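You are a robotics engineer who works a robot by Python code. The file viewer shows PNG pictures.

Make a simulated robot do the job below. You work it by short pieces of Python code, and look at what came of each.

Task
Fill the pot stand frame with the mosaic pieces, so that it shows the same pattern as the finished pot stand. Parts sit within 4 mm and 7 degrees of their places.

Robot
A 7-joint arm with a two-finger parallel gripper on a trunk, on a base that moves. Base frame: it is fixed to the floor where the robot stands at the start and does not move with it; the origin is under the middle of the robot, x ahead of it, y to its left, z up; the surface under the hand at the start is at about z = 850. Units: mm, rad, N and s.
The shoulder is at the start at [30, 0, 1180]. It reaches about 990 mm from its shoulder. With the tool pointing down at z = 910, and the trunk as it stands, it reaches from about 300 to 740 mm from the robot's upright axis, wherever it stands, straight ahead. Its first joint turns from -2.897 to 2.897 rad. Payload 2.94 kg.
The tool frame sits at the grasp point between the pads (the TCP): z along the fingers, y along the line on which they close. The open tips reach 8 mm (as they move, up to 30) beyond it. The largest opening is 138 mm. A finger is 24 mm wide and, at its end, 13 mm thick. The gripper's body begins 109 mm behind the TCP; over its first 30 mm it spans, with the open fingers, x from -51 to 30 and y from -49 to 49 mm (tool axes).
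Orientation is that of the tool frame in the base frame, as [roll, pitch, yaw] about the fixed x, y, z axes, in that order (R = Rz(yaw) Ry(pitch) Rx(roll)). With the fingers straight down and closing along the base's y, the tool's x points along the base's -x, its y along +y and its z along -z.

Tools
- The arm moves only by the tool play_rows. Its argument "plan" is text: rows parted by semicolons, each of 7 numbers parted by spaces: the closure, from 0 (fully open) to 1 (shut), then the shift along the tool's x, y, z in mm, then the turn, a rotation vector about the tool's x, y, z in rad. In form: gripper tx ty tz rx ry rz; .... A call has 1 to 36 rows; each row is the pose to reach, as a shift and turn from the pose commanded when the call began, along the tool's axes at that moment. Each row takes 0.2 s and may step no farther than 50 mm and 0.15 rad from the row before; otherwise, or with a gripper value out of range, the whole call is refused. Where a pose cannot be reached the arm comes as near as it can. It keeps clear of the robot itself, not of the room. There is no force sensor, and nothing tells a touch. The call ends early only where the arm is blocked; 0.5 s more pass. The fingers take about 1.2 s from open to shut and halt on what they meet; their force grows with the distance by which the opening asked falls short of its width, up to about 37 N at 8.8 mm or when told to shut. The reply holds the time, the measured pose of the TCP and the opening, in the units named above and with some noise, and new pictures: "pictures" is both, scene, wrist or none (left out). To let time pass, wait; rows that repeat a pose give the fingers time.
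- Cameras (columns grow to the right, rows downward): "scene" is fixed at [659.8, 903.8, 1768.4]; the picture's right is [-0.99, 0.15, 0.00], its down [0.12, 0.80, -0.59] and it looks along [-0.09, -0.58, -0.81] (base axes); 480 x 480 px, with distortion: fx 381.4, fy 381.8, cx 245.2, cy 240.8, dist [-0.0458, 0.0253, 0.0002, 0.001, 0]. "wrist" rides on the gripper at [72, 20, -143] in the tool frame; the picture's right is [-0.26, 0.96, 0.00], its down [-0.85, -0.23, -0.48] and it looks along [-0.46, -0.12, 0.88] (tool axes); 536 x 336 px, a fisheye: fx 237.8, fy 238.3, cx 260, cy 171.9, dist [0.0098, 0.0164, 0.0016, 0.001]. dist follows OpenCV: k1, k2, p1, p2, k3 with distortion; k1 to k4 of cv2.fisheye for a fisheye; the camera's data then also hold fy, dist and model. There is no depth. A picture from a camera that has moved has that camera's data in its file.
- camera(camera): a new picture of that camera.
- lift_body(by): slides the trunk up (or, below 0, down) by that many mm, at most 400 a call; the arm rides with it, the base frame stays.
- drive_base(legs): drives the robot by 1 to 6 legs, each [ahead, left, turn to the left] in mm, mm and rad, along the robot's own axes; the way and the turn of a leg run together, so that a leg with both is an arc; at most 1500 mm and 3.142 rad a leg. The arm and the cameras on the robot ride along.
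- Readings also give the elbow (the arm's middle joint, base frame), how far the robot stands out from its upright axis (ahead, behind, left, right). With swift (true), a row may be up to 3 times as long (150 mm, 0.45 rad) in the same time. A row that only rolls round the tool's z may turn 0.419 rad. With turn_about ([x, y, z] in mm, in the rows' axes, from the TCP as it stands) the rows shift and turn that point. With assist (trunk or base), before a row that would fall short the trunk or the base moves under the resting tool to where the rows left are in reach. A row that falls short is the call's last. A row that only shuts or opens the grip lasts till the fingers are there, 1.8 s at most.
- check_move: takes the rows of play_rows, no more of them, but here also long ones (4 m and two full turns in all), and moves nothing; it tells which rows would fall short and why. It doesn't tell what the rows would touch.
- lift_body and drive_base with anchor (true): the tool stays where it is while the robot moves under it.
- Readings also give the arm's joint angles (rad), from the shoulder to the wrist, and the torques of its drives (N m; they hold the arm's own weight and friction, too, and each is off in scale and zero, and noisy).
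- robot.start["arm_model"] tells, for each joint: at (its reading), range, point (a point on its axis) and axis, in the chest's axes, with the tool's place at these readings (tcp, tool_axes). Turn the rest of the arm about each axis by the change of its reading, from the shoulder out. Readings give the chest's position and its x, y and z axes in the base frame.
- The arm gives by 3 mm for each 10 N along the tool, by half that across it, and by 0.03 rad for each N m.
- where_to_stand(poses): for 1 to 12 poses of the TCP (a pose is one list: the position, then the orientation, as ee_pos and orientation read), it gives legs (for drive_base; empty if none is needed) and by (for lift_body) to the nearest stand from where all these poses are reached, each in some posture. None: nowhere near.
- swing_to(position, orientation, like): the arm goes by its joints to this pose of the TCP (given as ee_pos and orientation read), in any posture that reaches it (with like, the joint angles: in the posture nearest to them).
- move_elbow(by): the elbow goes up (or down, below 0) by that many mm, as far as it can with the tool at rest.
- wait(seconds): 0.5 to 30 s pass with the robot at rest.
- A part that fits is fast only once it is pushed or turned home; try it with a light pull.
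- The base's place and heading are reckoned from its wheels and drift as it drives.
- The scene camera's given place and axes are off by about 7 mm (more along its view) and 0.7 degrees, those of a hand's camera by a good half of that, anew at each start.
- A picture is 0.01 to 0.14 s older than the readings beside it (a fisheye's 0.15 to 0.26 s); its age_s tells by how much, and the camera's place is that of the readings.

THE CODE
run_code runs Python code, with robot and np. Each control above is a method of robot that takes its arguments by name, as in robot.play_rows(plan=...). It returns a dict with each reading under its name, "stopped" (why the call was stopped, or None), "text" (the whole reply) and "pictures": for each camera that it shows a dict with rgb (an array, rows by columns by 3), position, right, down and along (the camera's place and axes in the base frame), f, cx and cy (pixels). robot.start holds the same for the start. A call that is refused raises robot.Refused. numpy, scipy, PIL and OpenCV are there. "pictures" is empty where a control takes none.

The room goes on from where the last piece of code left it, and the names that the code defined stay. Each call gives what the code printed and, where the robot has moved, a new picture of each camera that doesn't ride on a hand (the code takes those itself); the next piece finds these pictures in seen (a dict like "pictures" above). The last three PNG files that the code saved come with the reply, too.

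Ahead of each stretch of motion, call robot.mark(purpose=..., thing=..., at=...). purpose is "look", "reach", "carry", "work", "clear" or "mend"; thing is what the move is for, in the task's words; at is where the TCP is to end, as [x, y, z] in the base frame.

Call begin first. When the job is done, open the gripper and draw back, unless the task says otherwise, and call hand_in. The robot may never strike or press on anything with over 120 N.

Request:
begin()

```text
The code runs in /workdir/runs/start0.
t: 0.0
ee_pos: [363.2, 234.4, 1103.1]
orientation: [-3.141, 0.0, -3.141]
gripper_width: 138.0
joint angles: [-0.833, 0.166, -0.241, 1.962, 0.047, 1.019, 0.571]
joint torques: [0.44, -11.03, -0.45, -7.36, 0.13, 0.3, -0.1]
elbow: [96.6, 61.8, 1531.2]
trunk travel left (down, up): [-400.0, 54.0]
robot x, y, heading: [-1.7, 0.6, -0.001]
stands out: [414.0, 283.0, 328.0, 283.0]
chest position: [-0.0, 1.0, 1179.8]
chest axes: [[1.0, 0.0, 0.0], [0.0, 1.0, 0.0], [0.0, 0.0, 1.0]]
at 0 s; pictures: scene
```

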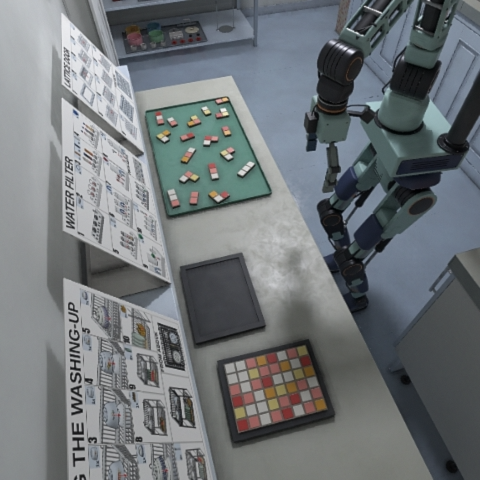

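```python
import cv2, json
from PIL import Image
print({k:v for k,v in robot.start.items() if k not in('pictures',)})
r=robot.camera(camera='wrist'); w0=r['pictures']['wrist']
s=robot.camera(camera='scene'); s0=s['pictures']['scene']
print({k:v for k,v in w0.items() if k!='rgb'})
print({k:v for k,v in s0.items() if k!='rgb'})
Image.fromarray(w0['rgb']).resize((1608,1008),Image.LANCZOS).save('w0.png')
Image.fromarray(s0['rgb']).resize((1440,1440),Image.LANCZOS).save('s0.png')
```

```text
{'stopped': None, 'text': 't: 0.0\nee_pos: [363.2, 234.4, 1103.1]\norientation: [-3.141, 0.0, -3.141]\ngripper_width: 138.0\njoint angles: [-0.833, 0.166, -0.241, 1.962, 0.047, 1.019, 0.571]\njoint torques: [0.44, -11.03, -0.45, -7.36, 0.13, 0.3, -0.1]\nelbow: [96.6, 61.8, 1531.2]\ntrunk travel left (down, up): [-400.0, 54.0]\nrobot x, y, heading: [-1.7, 0.6, -0.001]\nstands out: [414.0, 283.0, 328.0, 283.0]\nchest position: [-0.0, 1.0, 1179.8]\nchest axes: [[1.0, 0.0, 0.0], [0.0, 1.0, 0.0], [0.0, 0.0, 1.0]]', 't': 0.0, 'ee_pos': [363.2, 234.4, 1103.1], 'orientation': [-3.141, 0.0, -3.141], 'gripper_width': 138.0, 'joint angles': [-0.833, 0.166, -0.241, 1.962, 0.047, 1.019, 0.571], 'joint torques': [0.44, -11.03, -0.45, -7.36, 0.13, 0.3, -0.1], 'elbow': [96.6, 61.8, 1531.2], 'trunk travel left (down, up)': [-400.0, 54.0], 'robot x, y, heading': [-1.7, 0.6, -0.001], 'stands out': [414.0, 283.0, 328.0, 283.0], 'chest position': [-0.0, 1.0, 1179.8], 'chest axes': [[1.0, 0.0, 0.0], [0.0, 1.0, 0.0], [0.0, 0.0, 1.0]], 'arm_model': {'at': [-0.83217, 0.16581, -0.24103, 1.96123, 0.04643, 1.0198, 0.5702], 'range': [[-2.86234, 2.86234], [-1.46608, 2.05949], [-2.56563, 2.56563], [0.03491, 2.56563], [-2.86234, 2.86234], [-2.00713, 2.00713], [-3.00197, 3.00197]], 'point': [[30.0, 0.0, -140.0], [30.0,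 0.0, 0.0], [42.0, 13.2, 106.5], [98.1, 62.7, 349.6], [192.6, 125.2, 320.0], [363.3, 234.6, 195.4], [363.3, 234.6, 125.4]], 'axis': [[0.0, 0.0, -1.0], [-0.7394, 0.6733, 0.0], [0.1111, 0.122, 0.9863], [-0.5596, 0.8279, -0.0394], [0.7172, 0.4599, -0.5236], [-0.5397, 0.8419, 0.0001], [-0.0001, 0.0001, -1.0]], 'slides': [False, False, False, False, False, False, False], 'tcp': [363.3, 234.6, -76.6], 'tool_axes': [[-1.0, 0.0001, 0.0001], [0.0001, 1.0, 0.0001], [-0.0001, 0.0001, -1.0]]}}
{'position': array([ 290.1,  254. , 1246.6]), 'right': array([0.2626, 0.9649, 0.0023]), 'down': array([ 0.8486, -0.2321,  0.4755]), 'along': array([ 0.4593, -0.1229, -0.8798]), 'f': 237.8, 'cx': 260.0, 'cy': 171.9, 'fy': 238.3, 'dist': array([0.0098, 0.0164, 0.0016, 0.001 ]), 'model': 'fisheye', 'age_s': 0.222}
{'position': array([ 659.8,  903.8, 1768.4]), 'right': array([-0.988 ,  0.1543,  0.    ]), 'down': array([ 0.1245,  0.797 , -0.591 ]), 'along': array([-0.0912, -0.584 , -0.8066]), 'f': 381.4, 'cx': 245.2, 'cy': 240.8, 'fy': 381.8, 'dist': array([-0.0458,  0.0253,  0.0002,  0.001 ,  0.    ]), 'model': 'radial', 'age_s': 0.084}
at 0 s; pictures: w0.png, s0.png
```

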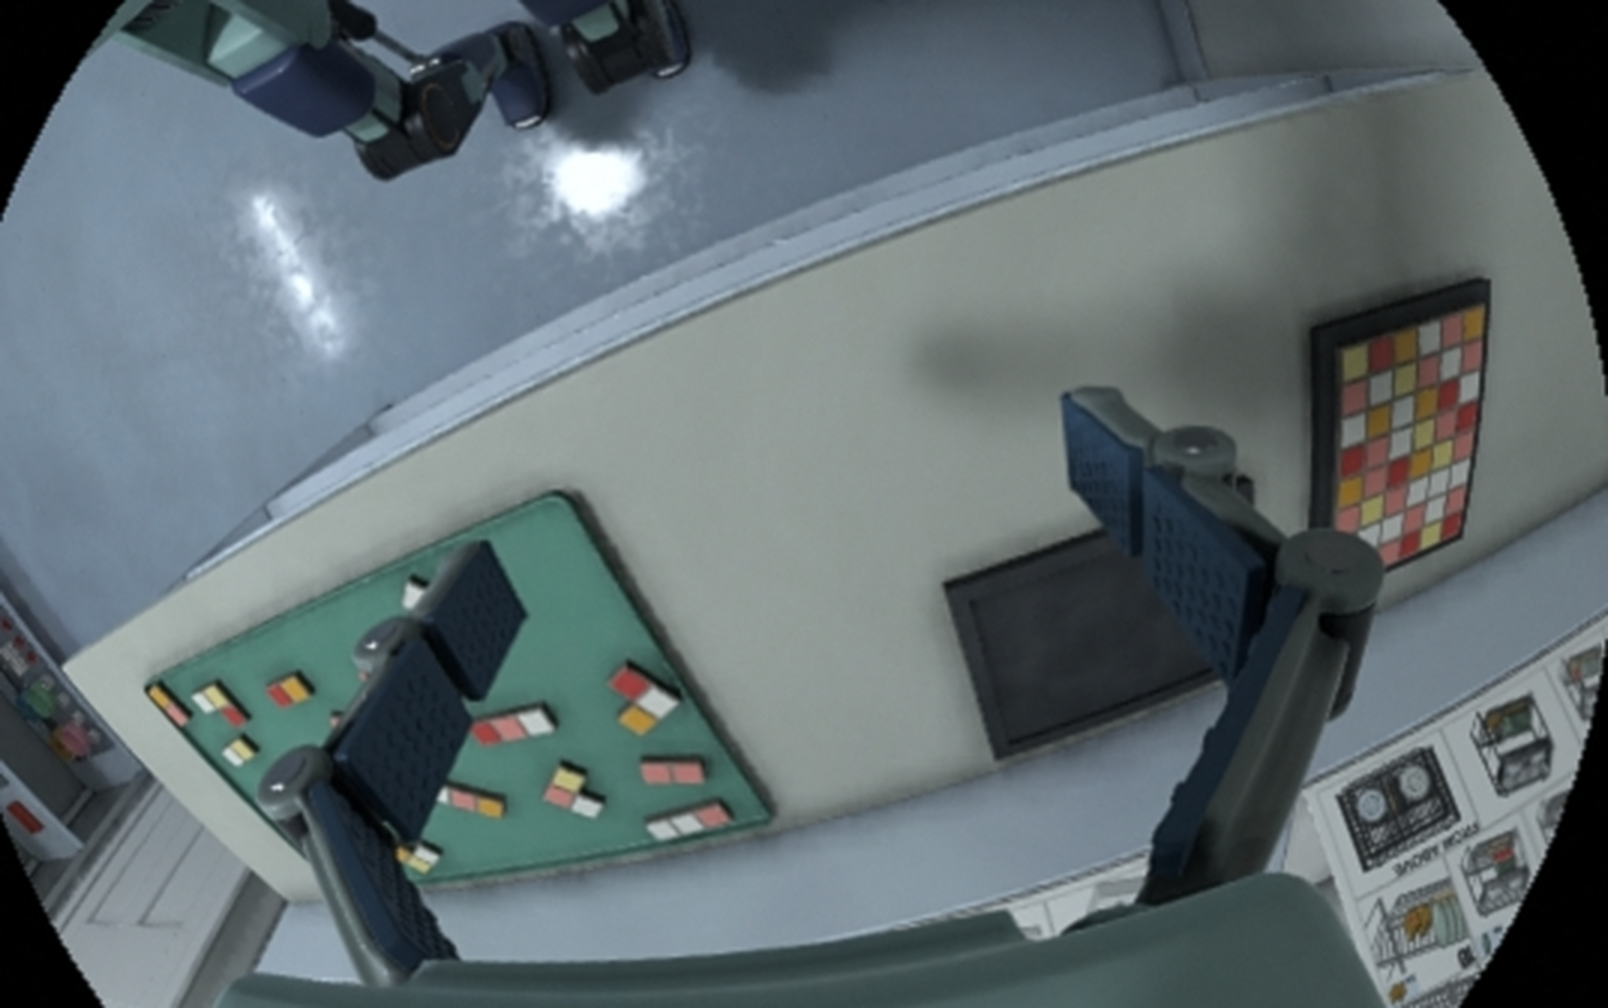

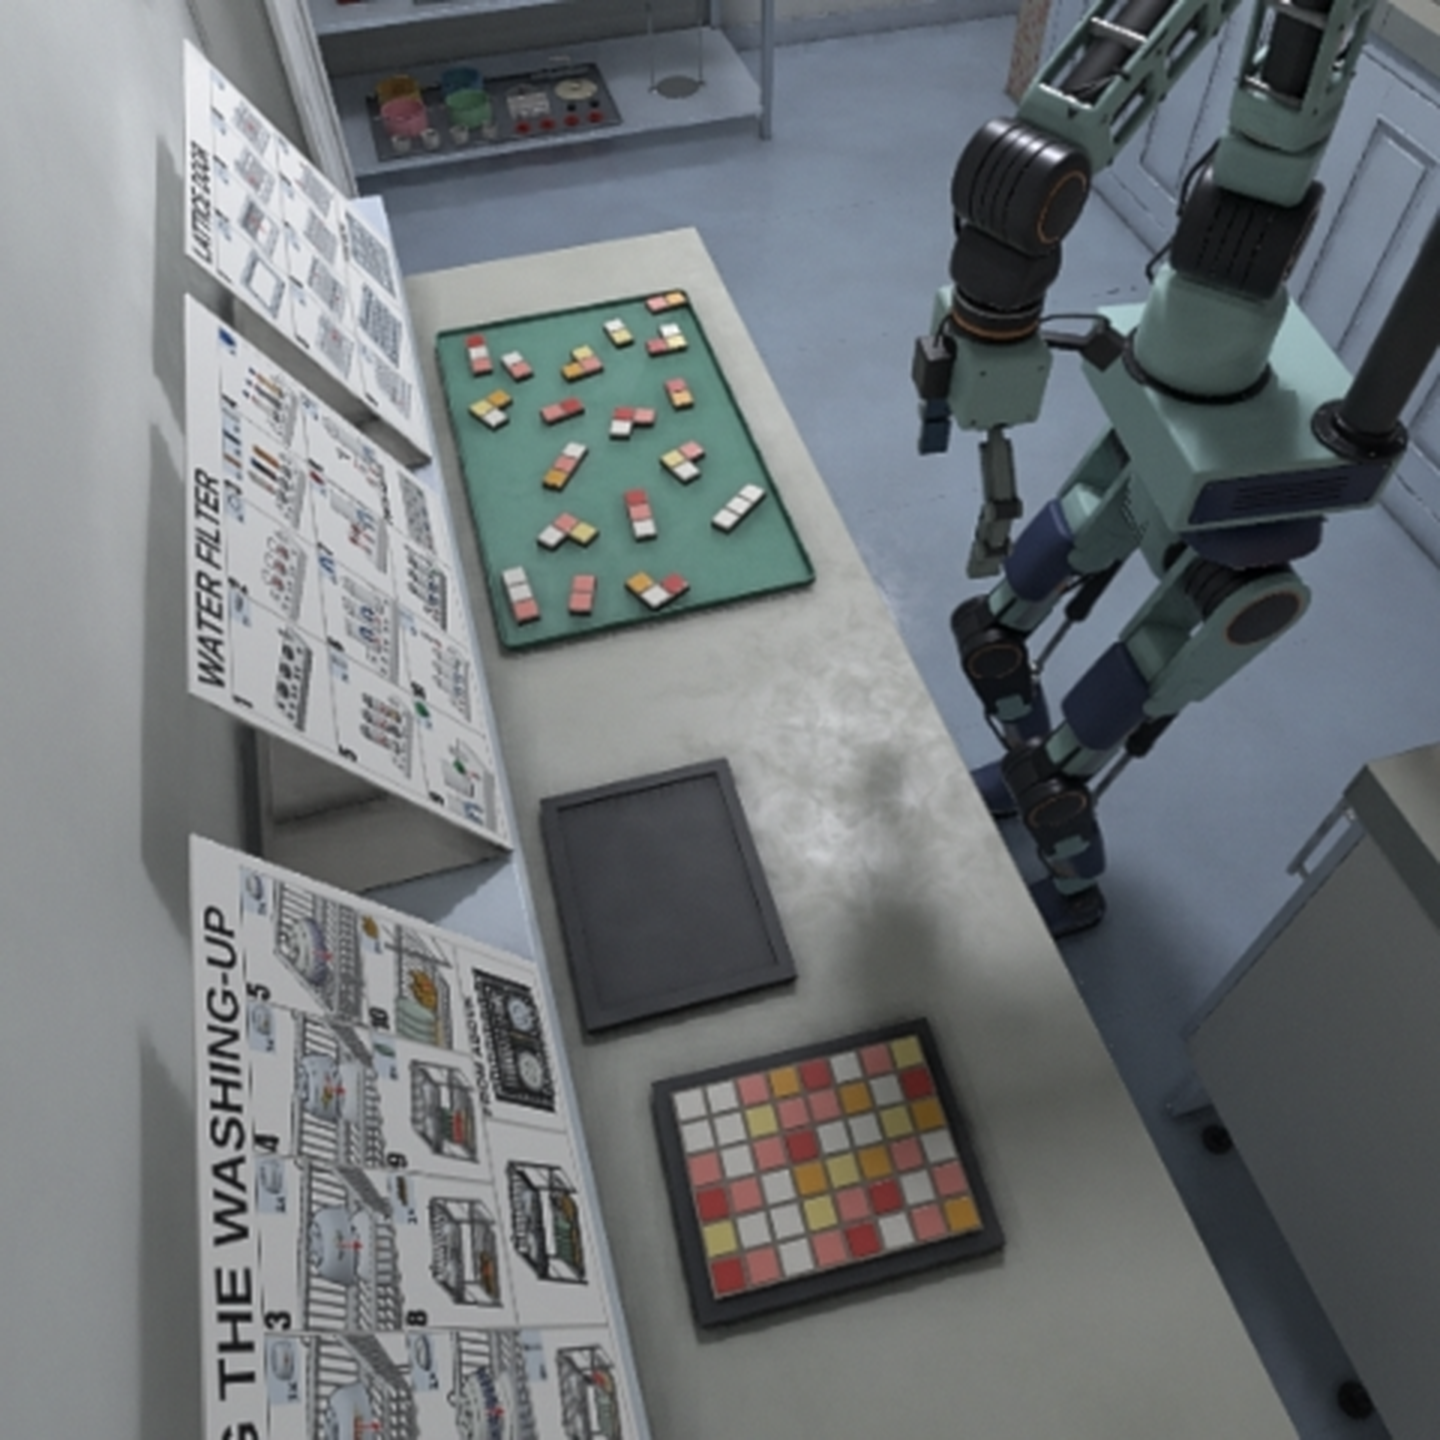

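```python
def proj(c,P):
    P=np.asarray(P,float); d=P-c['position']
    x=d@c['right']; y=d@c['down']; z=d@c['along']
    k=c['dist']
    if c['model']=='fisheye':
        r=np.hypot(x,y); th=np.arctan2(r,z); t2=th*th
        td=th*(1+k[0]*t2+k[1]*t2**2+k[2]*t2**3+k[3]*t2**4)
        s=td/np.maximum(r,1e-9); u=x*s; v=y*s
    else:
        a=x/z;b=y/z;r2=a*a+b*b; g=1+k[0]*r2+k[1]*r2**2+k[4]*r2**3
        u=a*g+2*k[2]*a*b+k[3]*(r2+2*a*a); v=b*g+k[2]*(r2+2*b*b)+2*k[3]*a*b
    return np.stack([c['f']*u+c['cx'],c['fy']*v+c['cy']],-1)
def ray(c,uv):
    uv=np.asarray(uv,float).reshape(-1,2)
    K=np.array([[c['f'],0,c['cx']],[0,c['fy'],c['cy']],[0,0,1]])
    if c['model']=='fisheye':
        u=(uv[:,0]-c['cx'])/c['f']; v=(uv[:,1]-c['cy'])/c['fy']; td=np.hypot(u,v); th=td.copy(); k=c['dist']
        for _ in range(30):
            t2=th*th; th=td/(1+k[0]*t2+k[1]*t2**2+k[2]*t2**3+k[3]*t2**4)
        s=np.sin(th)/np.maximum(td,1e-9); n=np.stack([u*s,v*s,np.cos(th)],-1)
    else:
        p=cv2.undistortPoints(uv.reshape(-1,1,2),K,np.array(c['dist'])).reshape(-1,2)
        n=np.c_[p,np.ones(len(p))]
    d=n@np.array([c['right'],c['down'],c['along']]); return d/np.linalg.norm(d,axis=1)[:,None]
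def hit(c,uv,z):
    d=ray(c,uv); t=(z-c['position'][2])/d[:,2]; return c['position']+d*t[:,None]
def ortho(c,x0,x1,y0,y1,z,sc=2,grid=50,rgb=None):
    # picture: up=+x, left=+y
    xs=x1-(np.arange(int((x1-x0)*sc))+.5)/sc; ys=y1-(np.arange(int((y1-y0)*sc))+.5)/sc
    Y,X=np.meshgrid(ys,xs); uv=proj(c,np.stack([X,Y,np.full_like(X,z)],-1)).astype(np.float32)
    im=cv2.remap(c['rgb'] if rgb is None else rgb,uv[...,0],uv[...,1],cv2.INTER_CUBIC)
    if grid:
        im=np.ascontiguousarray(im)
        for x in range(int(np.ceil(x0/grid))*grid,int(x1),grid):
            r=int((x1-x)*sc); cv2.line(im,(0,r),(12,r),(0,255,255),1); cv2.putText(im,str(x),(14,r+4),0,0.45,(0,255,255),1)
        for y in range(int(np.ceil(y0/grid))*grid,int(y1),grid):
            q=int((y1-y)*sc); cv2.line(im,(q,0),(q,12),(0,255,255),1); cv2.putText(im,str(y),(q-15,26),0,0.45,(0,255,255),1)
    return im
def save(im,n): Image.fromarray(im).save(n)
acc=[robot.camera(camera='scene')['pictures']['scene']['rgb'].astype(np.float32) for i in range(12)]
s0=dict(s0); s0['rgb']=np.clip(np.mean(acc,0),0,255).astype(np.uint8)
print(np.std(acc,0).mean())
acc=[robot.camera(camera='wrist')['pictures']['wrist']['rgb'].astype(np.float32) for i in range(8)]
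w0=dict(w0); w0['rgb']=np.clip(np.mean(acc,0),0,255).astype(np.uint8)
save(ortho(s0,200,800,-750,750,850,1.2),'a.png')
save(ortho(w0,200,800,-750,750,850,1.2),'b.png')
save(ortho(s0,280,760,-600,50,858,2.4),'c.png')
```

```text
0.73288
at 0 s; pictures: a.png, b.png, c.png
```

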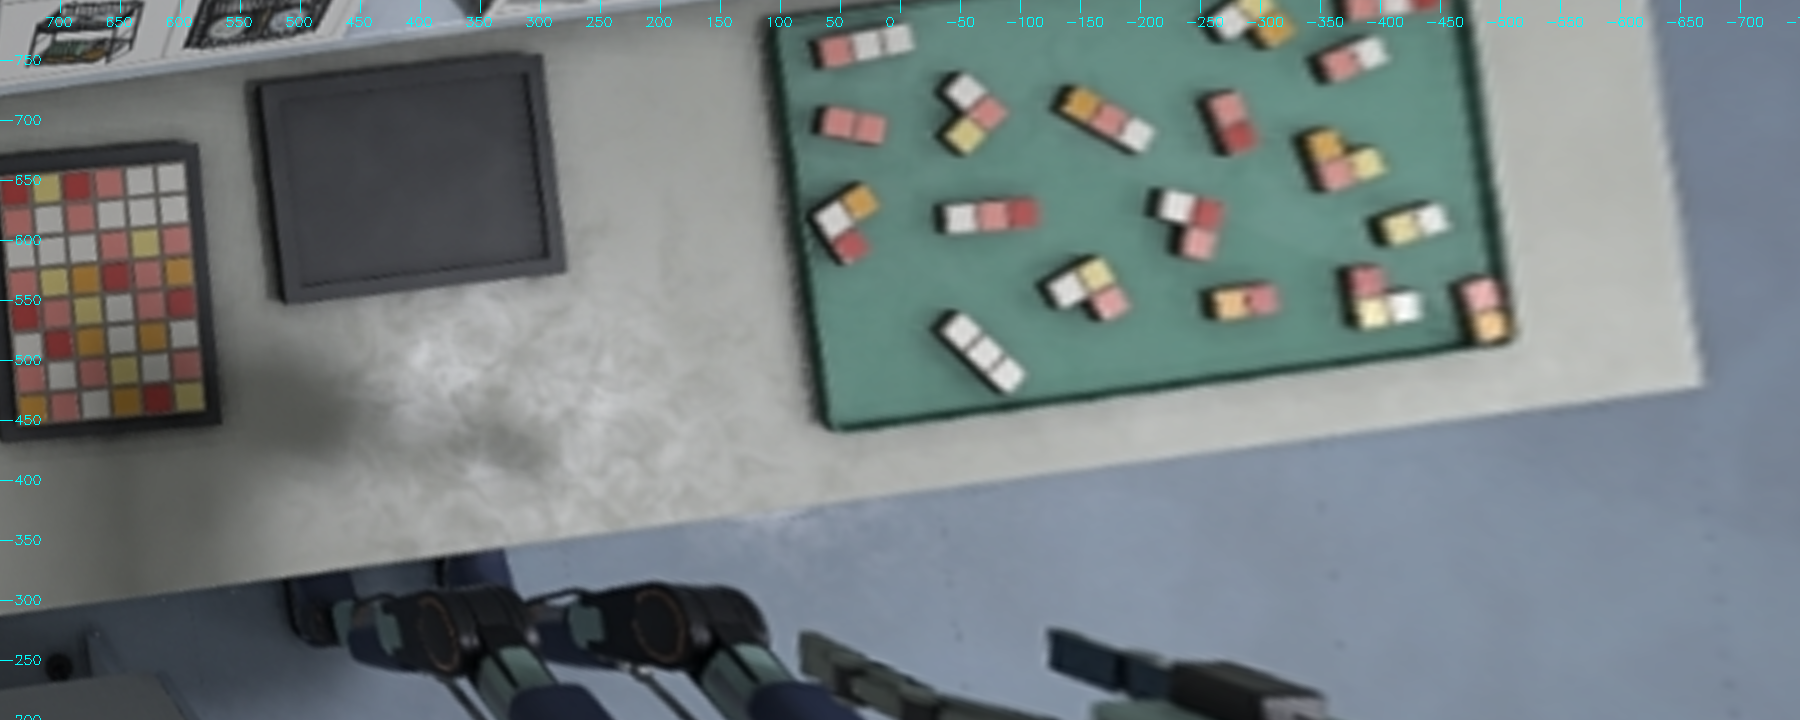

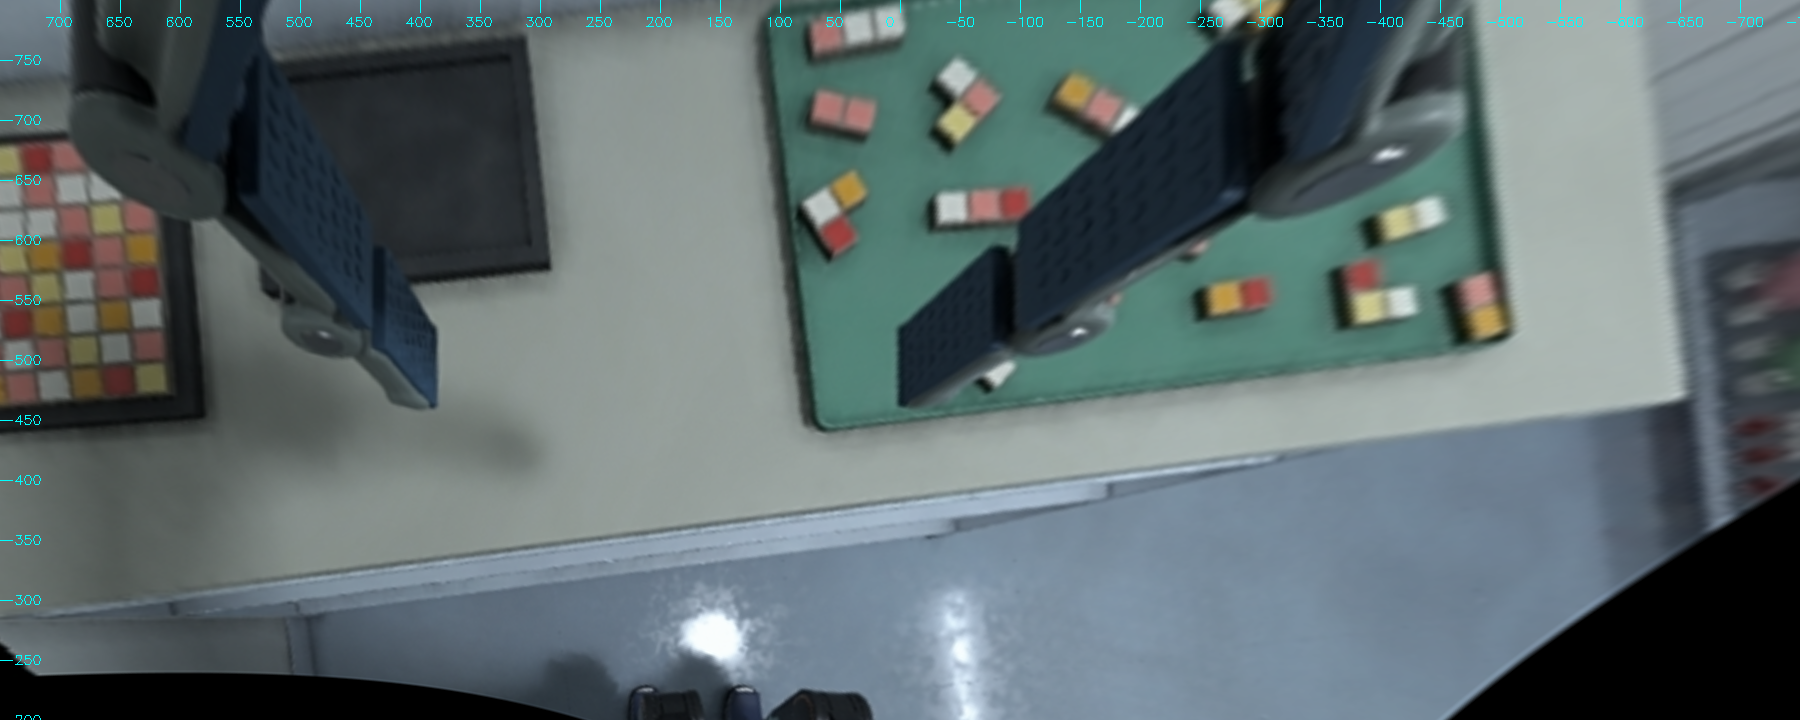

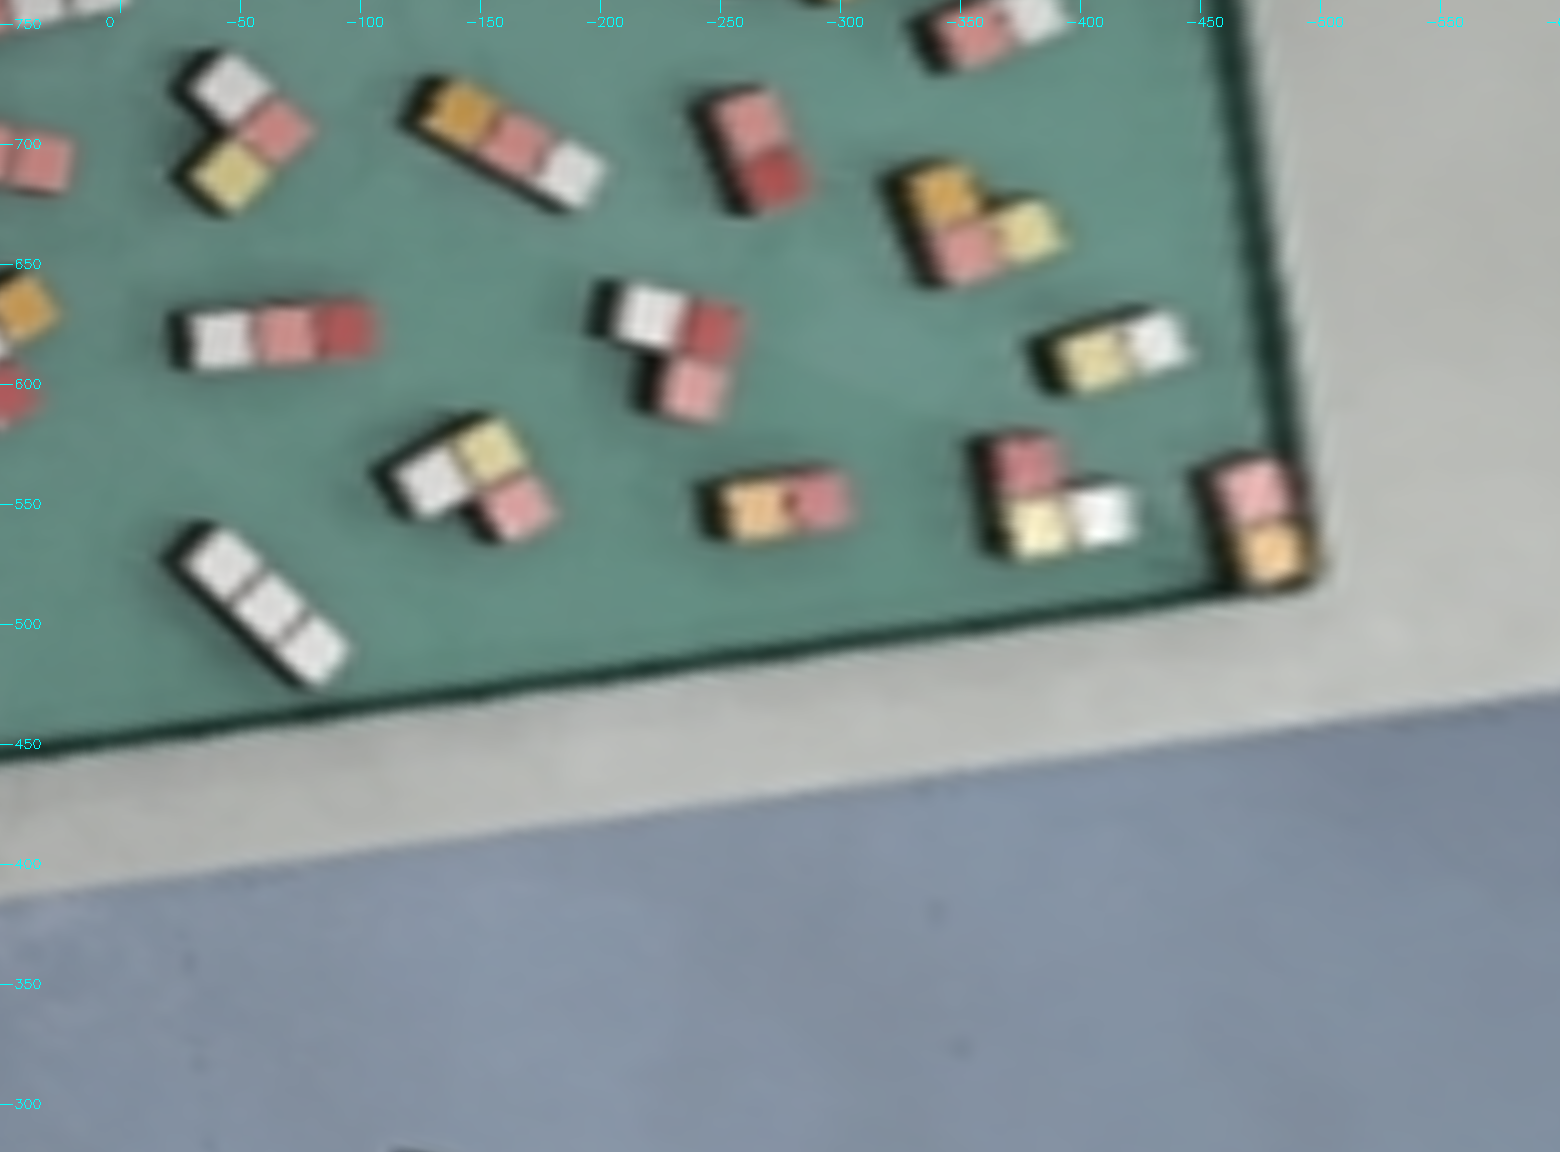

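```python
save(ortho(s0,420,880,-540,130,860,2.4),'a.png')
save(ortho(s0,410,790,250,800,860,2.8),'b.png')
save(ortho(w0,410,790,250,800,860,2.8),'c.png')
```

```text
at 0 s; pictures: a.png, b.png, c.png
```

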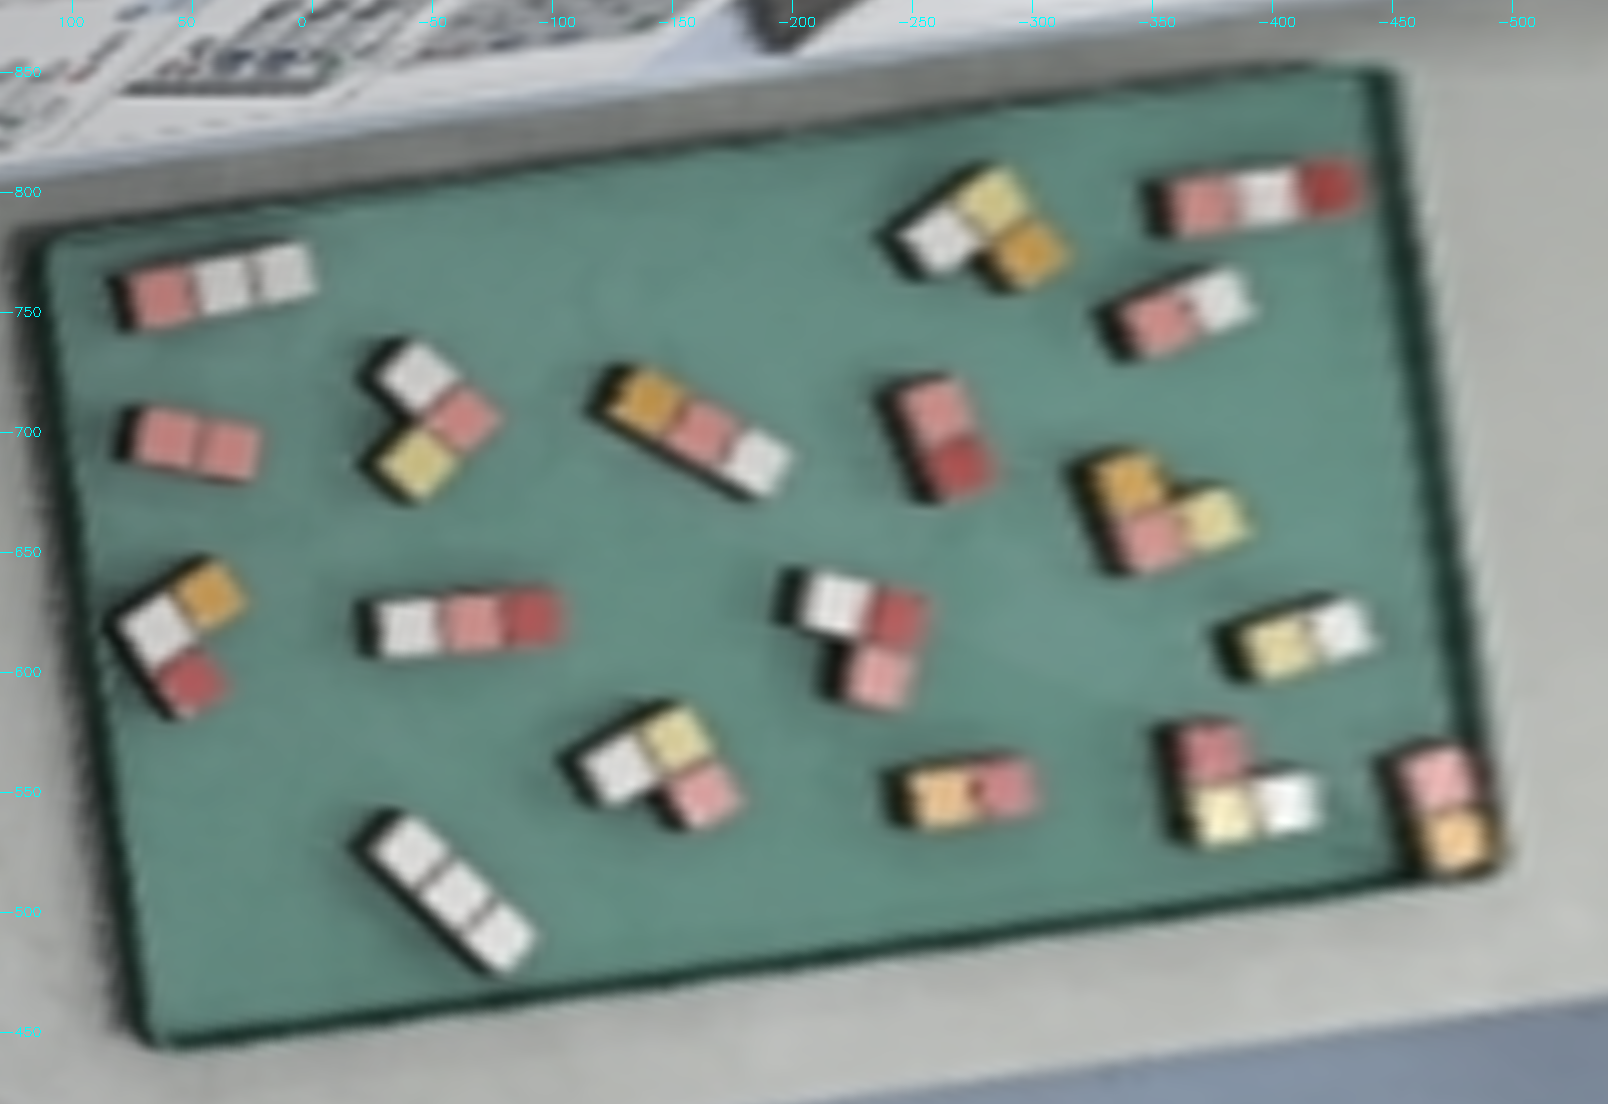

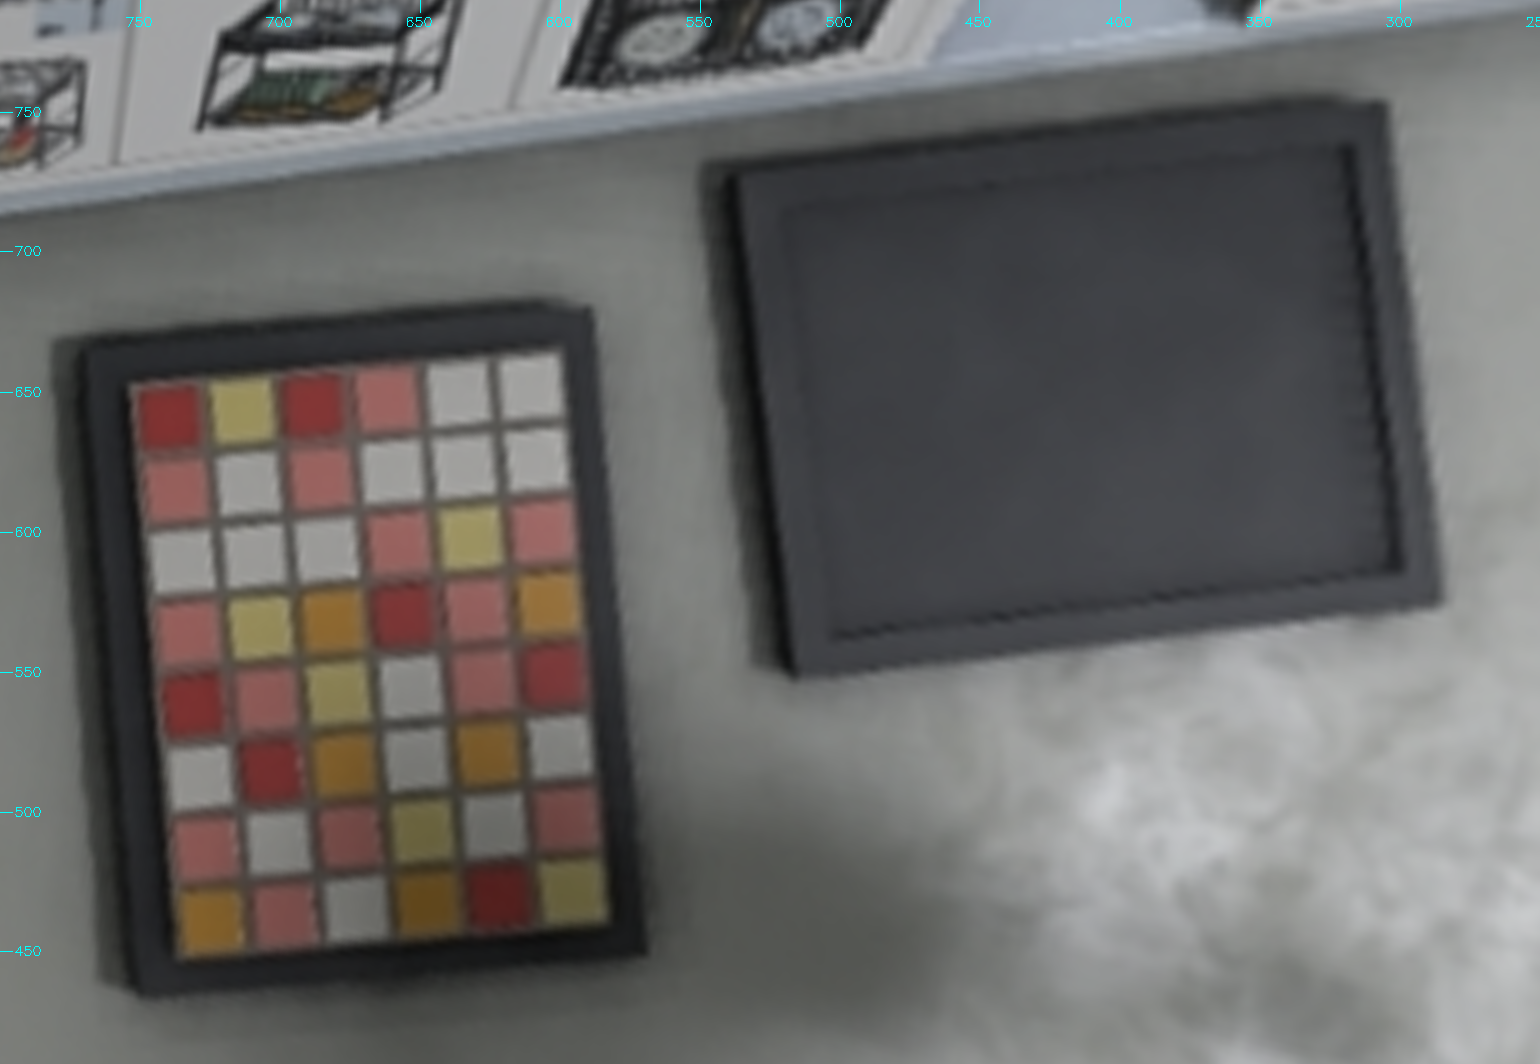

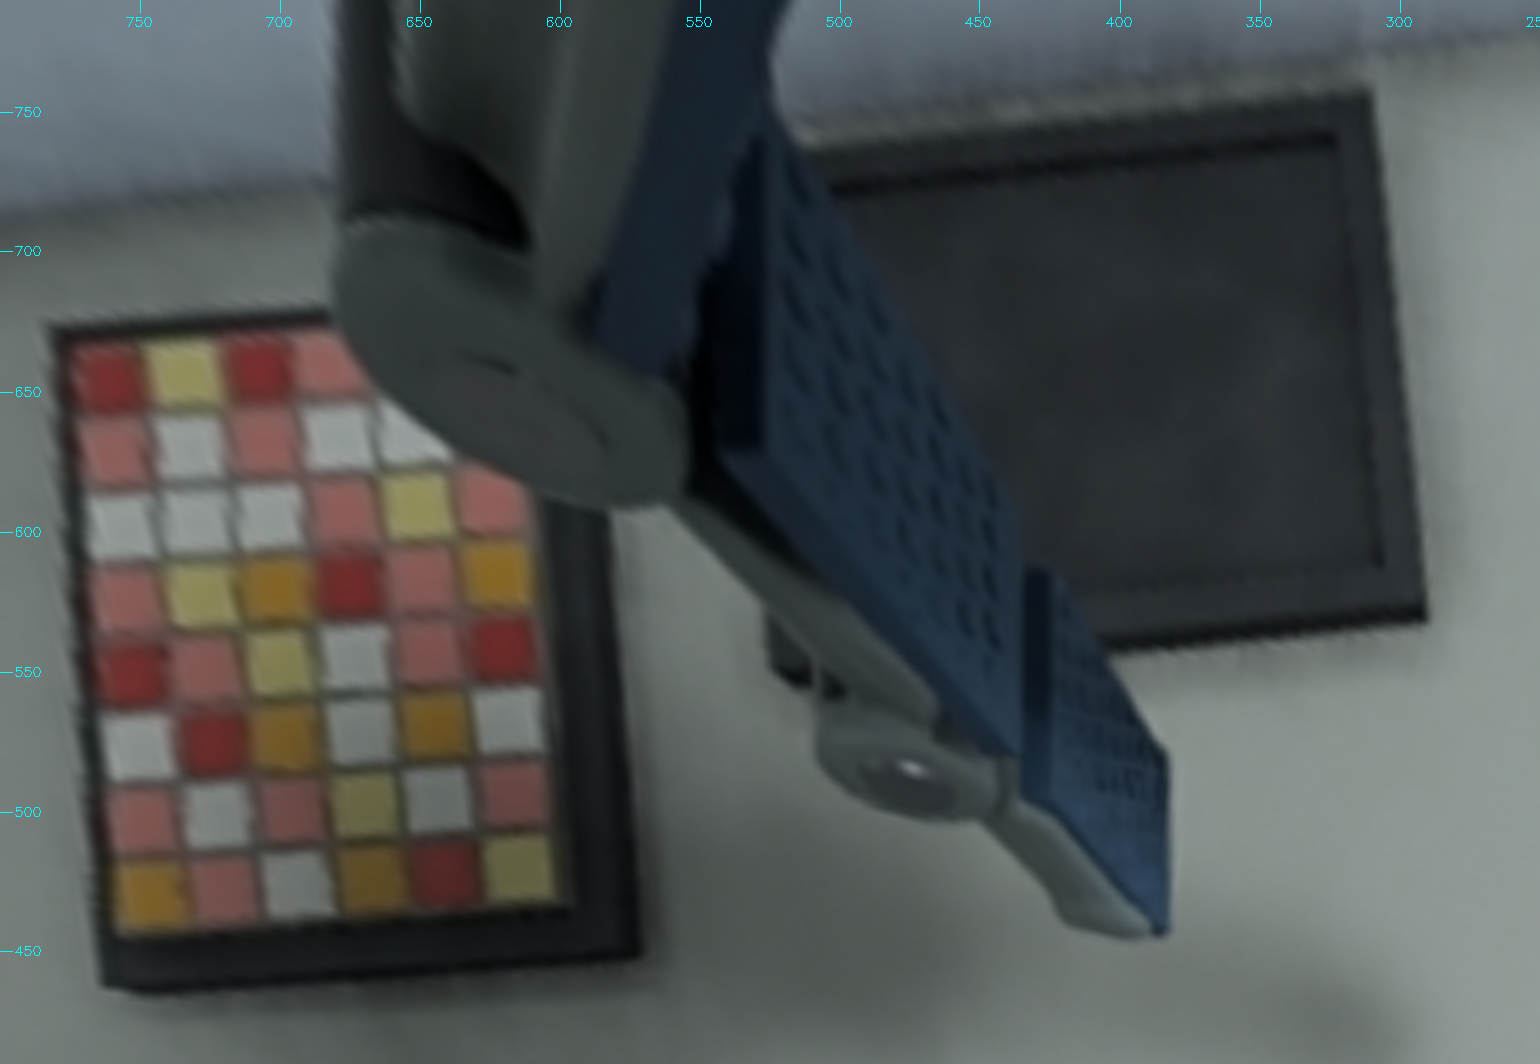

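```python
PAT=["RYRPWW","PWPWWW","WWWPYP","PYORPO","RPYWPR","WROWOW","PWPYWP","OPWORY"]
# picture px in the tray crop (x0=420,x1=880,y0=-540,y1=130, 2.4)
raw={1:[('P',160,297),('W',223,285),('W',285,273)],2:[('P',165,438),('P',228,450)],
3:[('O',208,595),('W',155,631),('R',191,683)],4:[('W',417,378),('P',461,420),('Y',417,463)],
5:[('W',408,627),('P',471,623),('R',532,619)],6:[('W',408,853),('W',454,894),('W',499,936)],
7:[('O',646,402),('P',701,432),('W',756,462)],8:[('W',617,769),('Y',674,740),('P',703,794)],
9:[('W',835,605),('R',894,618),('P',880,678)],10:[('P',936,410),('R',958,467)],
11:[('O',942,795),('R',1003,789)],12:[('W',939,239),('Y',991,203),('O',1028,254)],
13:[('O',1128,482),('P',1149,541),('Y',1210,520)],14:[('R',1211,752),('Y',1222,814),('W',1284,803)],
15:[('P',1159,322),('W',1216,300)],16:[('P',1205,204),('W',1267,196),('R',1329,189)],
17:[('Y',1278,647),('W',1337,630)],18:[('P',1438,778),('O',1455,839)]}
pcs={}
for k,v in raw.items():
    xy=np.array([[880-r/2.4,130-c/2.4] for _,c,r in v]); col=''.join(a for a,_,_ in v)
    e=xy[1]-xy[0]; a=np.arctan2(e[1],e[0]); R=np.array([[np.cos(a),-np.sin(a)],[np.sin(a),np.cos(a)]])
    cells=np.round((xy-xy[0])@R/26).astype(int)
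    pcs[k]=dict(col=col,xy=xy,cells=cells)
    print(k,col,cells.tolist(),xy.mean(0).round(),round(np.degrees(a)))
# pattern in (i along +x, j along +y)
G={(7-r,5-c):PAT[r][c] for r in range(8) for c in range(6)}
def rot(c,n):
    c=np.array(c)
    for _ in range(n%4): c=np.stack([-c[:,1],c[:,0]],1)
    return c
opts={}
for k,p in pcs.items():
    o={}
    for n in range(4):
        c=rot(p['cells'],n)
        for g in G:
            cc=[tuple(x) for x in (c+g).tolist()]
            if all(G.get(x)==a for x,a in zip(cc,p['col'])): o.setdefault(frozenset(cc),cc)
    opts[k]=list(o.values()); print(k,len(o))
sols=[]
def solve(free,left,cur):
    if not left: sols.append(dict(cur)); return
    g=min(free)
    for k in left:
        for o in opts[k]:
            if g in o and all(x in free for x in o):
                cur[k]=o; solve(free-set(o),left-{k},cur); del cur[k]
solve(set(G),set(pcs),{})
print(len(sols))
for s_ in sols:
    m={c:k for k,o in s_.items() for c in o}
    for i in range(7,-1,-1): print(' '.join('%2d%s'%(m[i,j],G[i,j]) for j in range(5,-1,-1)))
    print()
def tri(c1,u1,c2,u2):
    A=np.zeros((3,3));b=np.zeros(3)
    for c,u in((c1,u1),(c2,u2)):
        d=ray(c,u)[0];M=np.eye(3)-np.outer(d,d);A+=M;b+=M@c['position']
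    P=np.linalg.solve(A,b); d=ray(c1,u1)[0]; e=P-c1['position']; return P,2*np.linalg.norm(e-d*(e@d))
def o2(c,r): return np.array([790-r/2.8,800-c/2.8,860])
for n,a,b in[('tile',(572,890),(519,868)),('tile',(212,920),(150,895)),('tile',(170,415),(113,378)),('tile',(471,536),(418,505)),('frame top near right',(1442,602),(1422,600)),('frame top far right',(1387,103),(1370,92)),('inner near right',(1403,570),(1385,565))]:
    print(n,tri(s0,proj(s0,o2(*a)),w0,proj(w0,o2(*b))))
```

```text
1 PWW [[0, 0], [1, 0], [2, 0]] [761.  37.] -79
2 PP [[0, 0], [1, 0]] [695.  48.] -101
3 OWR [[0, 0], [1, 0], [1, 1]] [615.  53.] 124
4 WPY [[0, 0], [1, 0], [1, -1]] [705. -50.] -134
5 WPR [[0, 0], [1, 0], [2, 0]] [620. -66.] -86
6 WWW [[0, 0], [1, 0], [2, 0]] [507. -59.] -132
7 OPW [[0, 0], [1, 0], [2, 0]] [ 700. -162.] -119
8 WYP [[0, 0], [1, 0], [1, -1]] [ 560. -147.] -63
9 WRP [[0, 0], [1, 0], [1, -1]] [ 616. -232.] -102
10 PR [[0, 0], [1, 0]] [ 697. -265.] -159
11 OR [[0, 0], [1, 0]] [ 550. -275.] -84
12 WYO [[0, 0], [1, 0], [1, -1]] [ 783. -281.] -55
13 OPY [[0, 0], [1, 0], [1, 1]] [ 666. -354.] -160
14 RYW [[0, 0], [1, 0], [1, 1]] [ 551. -386.] -170
15 PW [[0, 0], [1, 0]] [ 750. -365.] -69
16 PWR [[0, 0], [1, 0], [2, 0]] [ 798. -398.] -83
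17 YW [[0, 0], [1, 0]] [ 614. -415.] -74
18 PO [[0, 0], [1, 0]] [ 543. -473.] -164
1 4
2 1
3 1
4 3
5 6
6 2
7 4
8 3
9 2
10 9
11 4
12 1
13 2
14 1
15 20
16 3
17 6
18 6
1
 5R 14Y 14R  1P  1W  1W
 5P 14W 15P  6W  6W  6W
 5W  8W 15W 10P 13Y 13P
 8P  8Y 12O 10R  2P 13O
 9R  9P 12Y 12W  2P  3R
 9W 16R  7O 17W  3O  3W
18P 16W  7P 17Y  4W  4P
18O 16P  7W 11O 11R  4Y

tile (array([474.0412936 , 600.92677602, 874.04615548]), np.float64(2.2580737383545375))
tile (array([464.03088005, 727.36301042, 874.6300612 ]), np.float64(1.2674965478432487))
tile (array([642.05834167, 741.70739894, 873.6529404 ]), np.float64(0.014995511066156918))
tile (array([598.90579724, 636.24814072, 873.7289857 ]), np.float64(1.4502324772137491))
frame top near right (array([574.13086409, 290.26025439, 864.85731041]), np.float64(4.435482319353885))
frame top far right (array([752.01783897, 309.20561928, 865.28168048]), np.float64(2.328810218835949))
inner near right (array([585.84188824, 303.66906145, 865.01352532]), np.float64(3.285614672940794))
at 0 s; pictures: none, as the robot has not moved
```

```python
def crop(c,x0,y0,x1,y1,k,gam=1.0):
    im=cv2.resize(c['rgb'][y0:y1,x0:x1],None,fx=k,fy=k,interpolation=cv2.INTER_CUBIC)
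    if gam!=1: im=(255*(im/255.)**gam).astype(np.uint8)
    return im
save(crop(w0,240,150,536,336,5,0.7),'a.png')
save(crop(s0,100,180,290,400,6,0.7),'b.png')
print(robot.where_to_stand(poses=[[700,510,880,np.pi,0,np.pi],[730,320,880,np.pi,0,np.pi],[761,37,880,np.pi,0,np.pi]]))
```

```text
{'stopped': None, 'text': 'legs: None\nby: None', 'legs': None, 'by': None, 'pictures': {}}
at 0 s; pictures: scene, a.png, b.png
```

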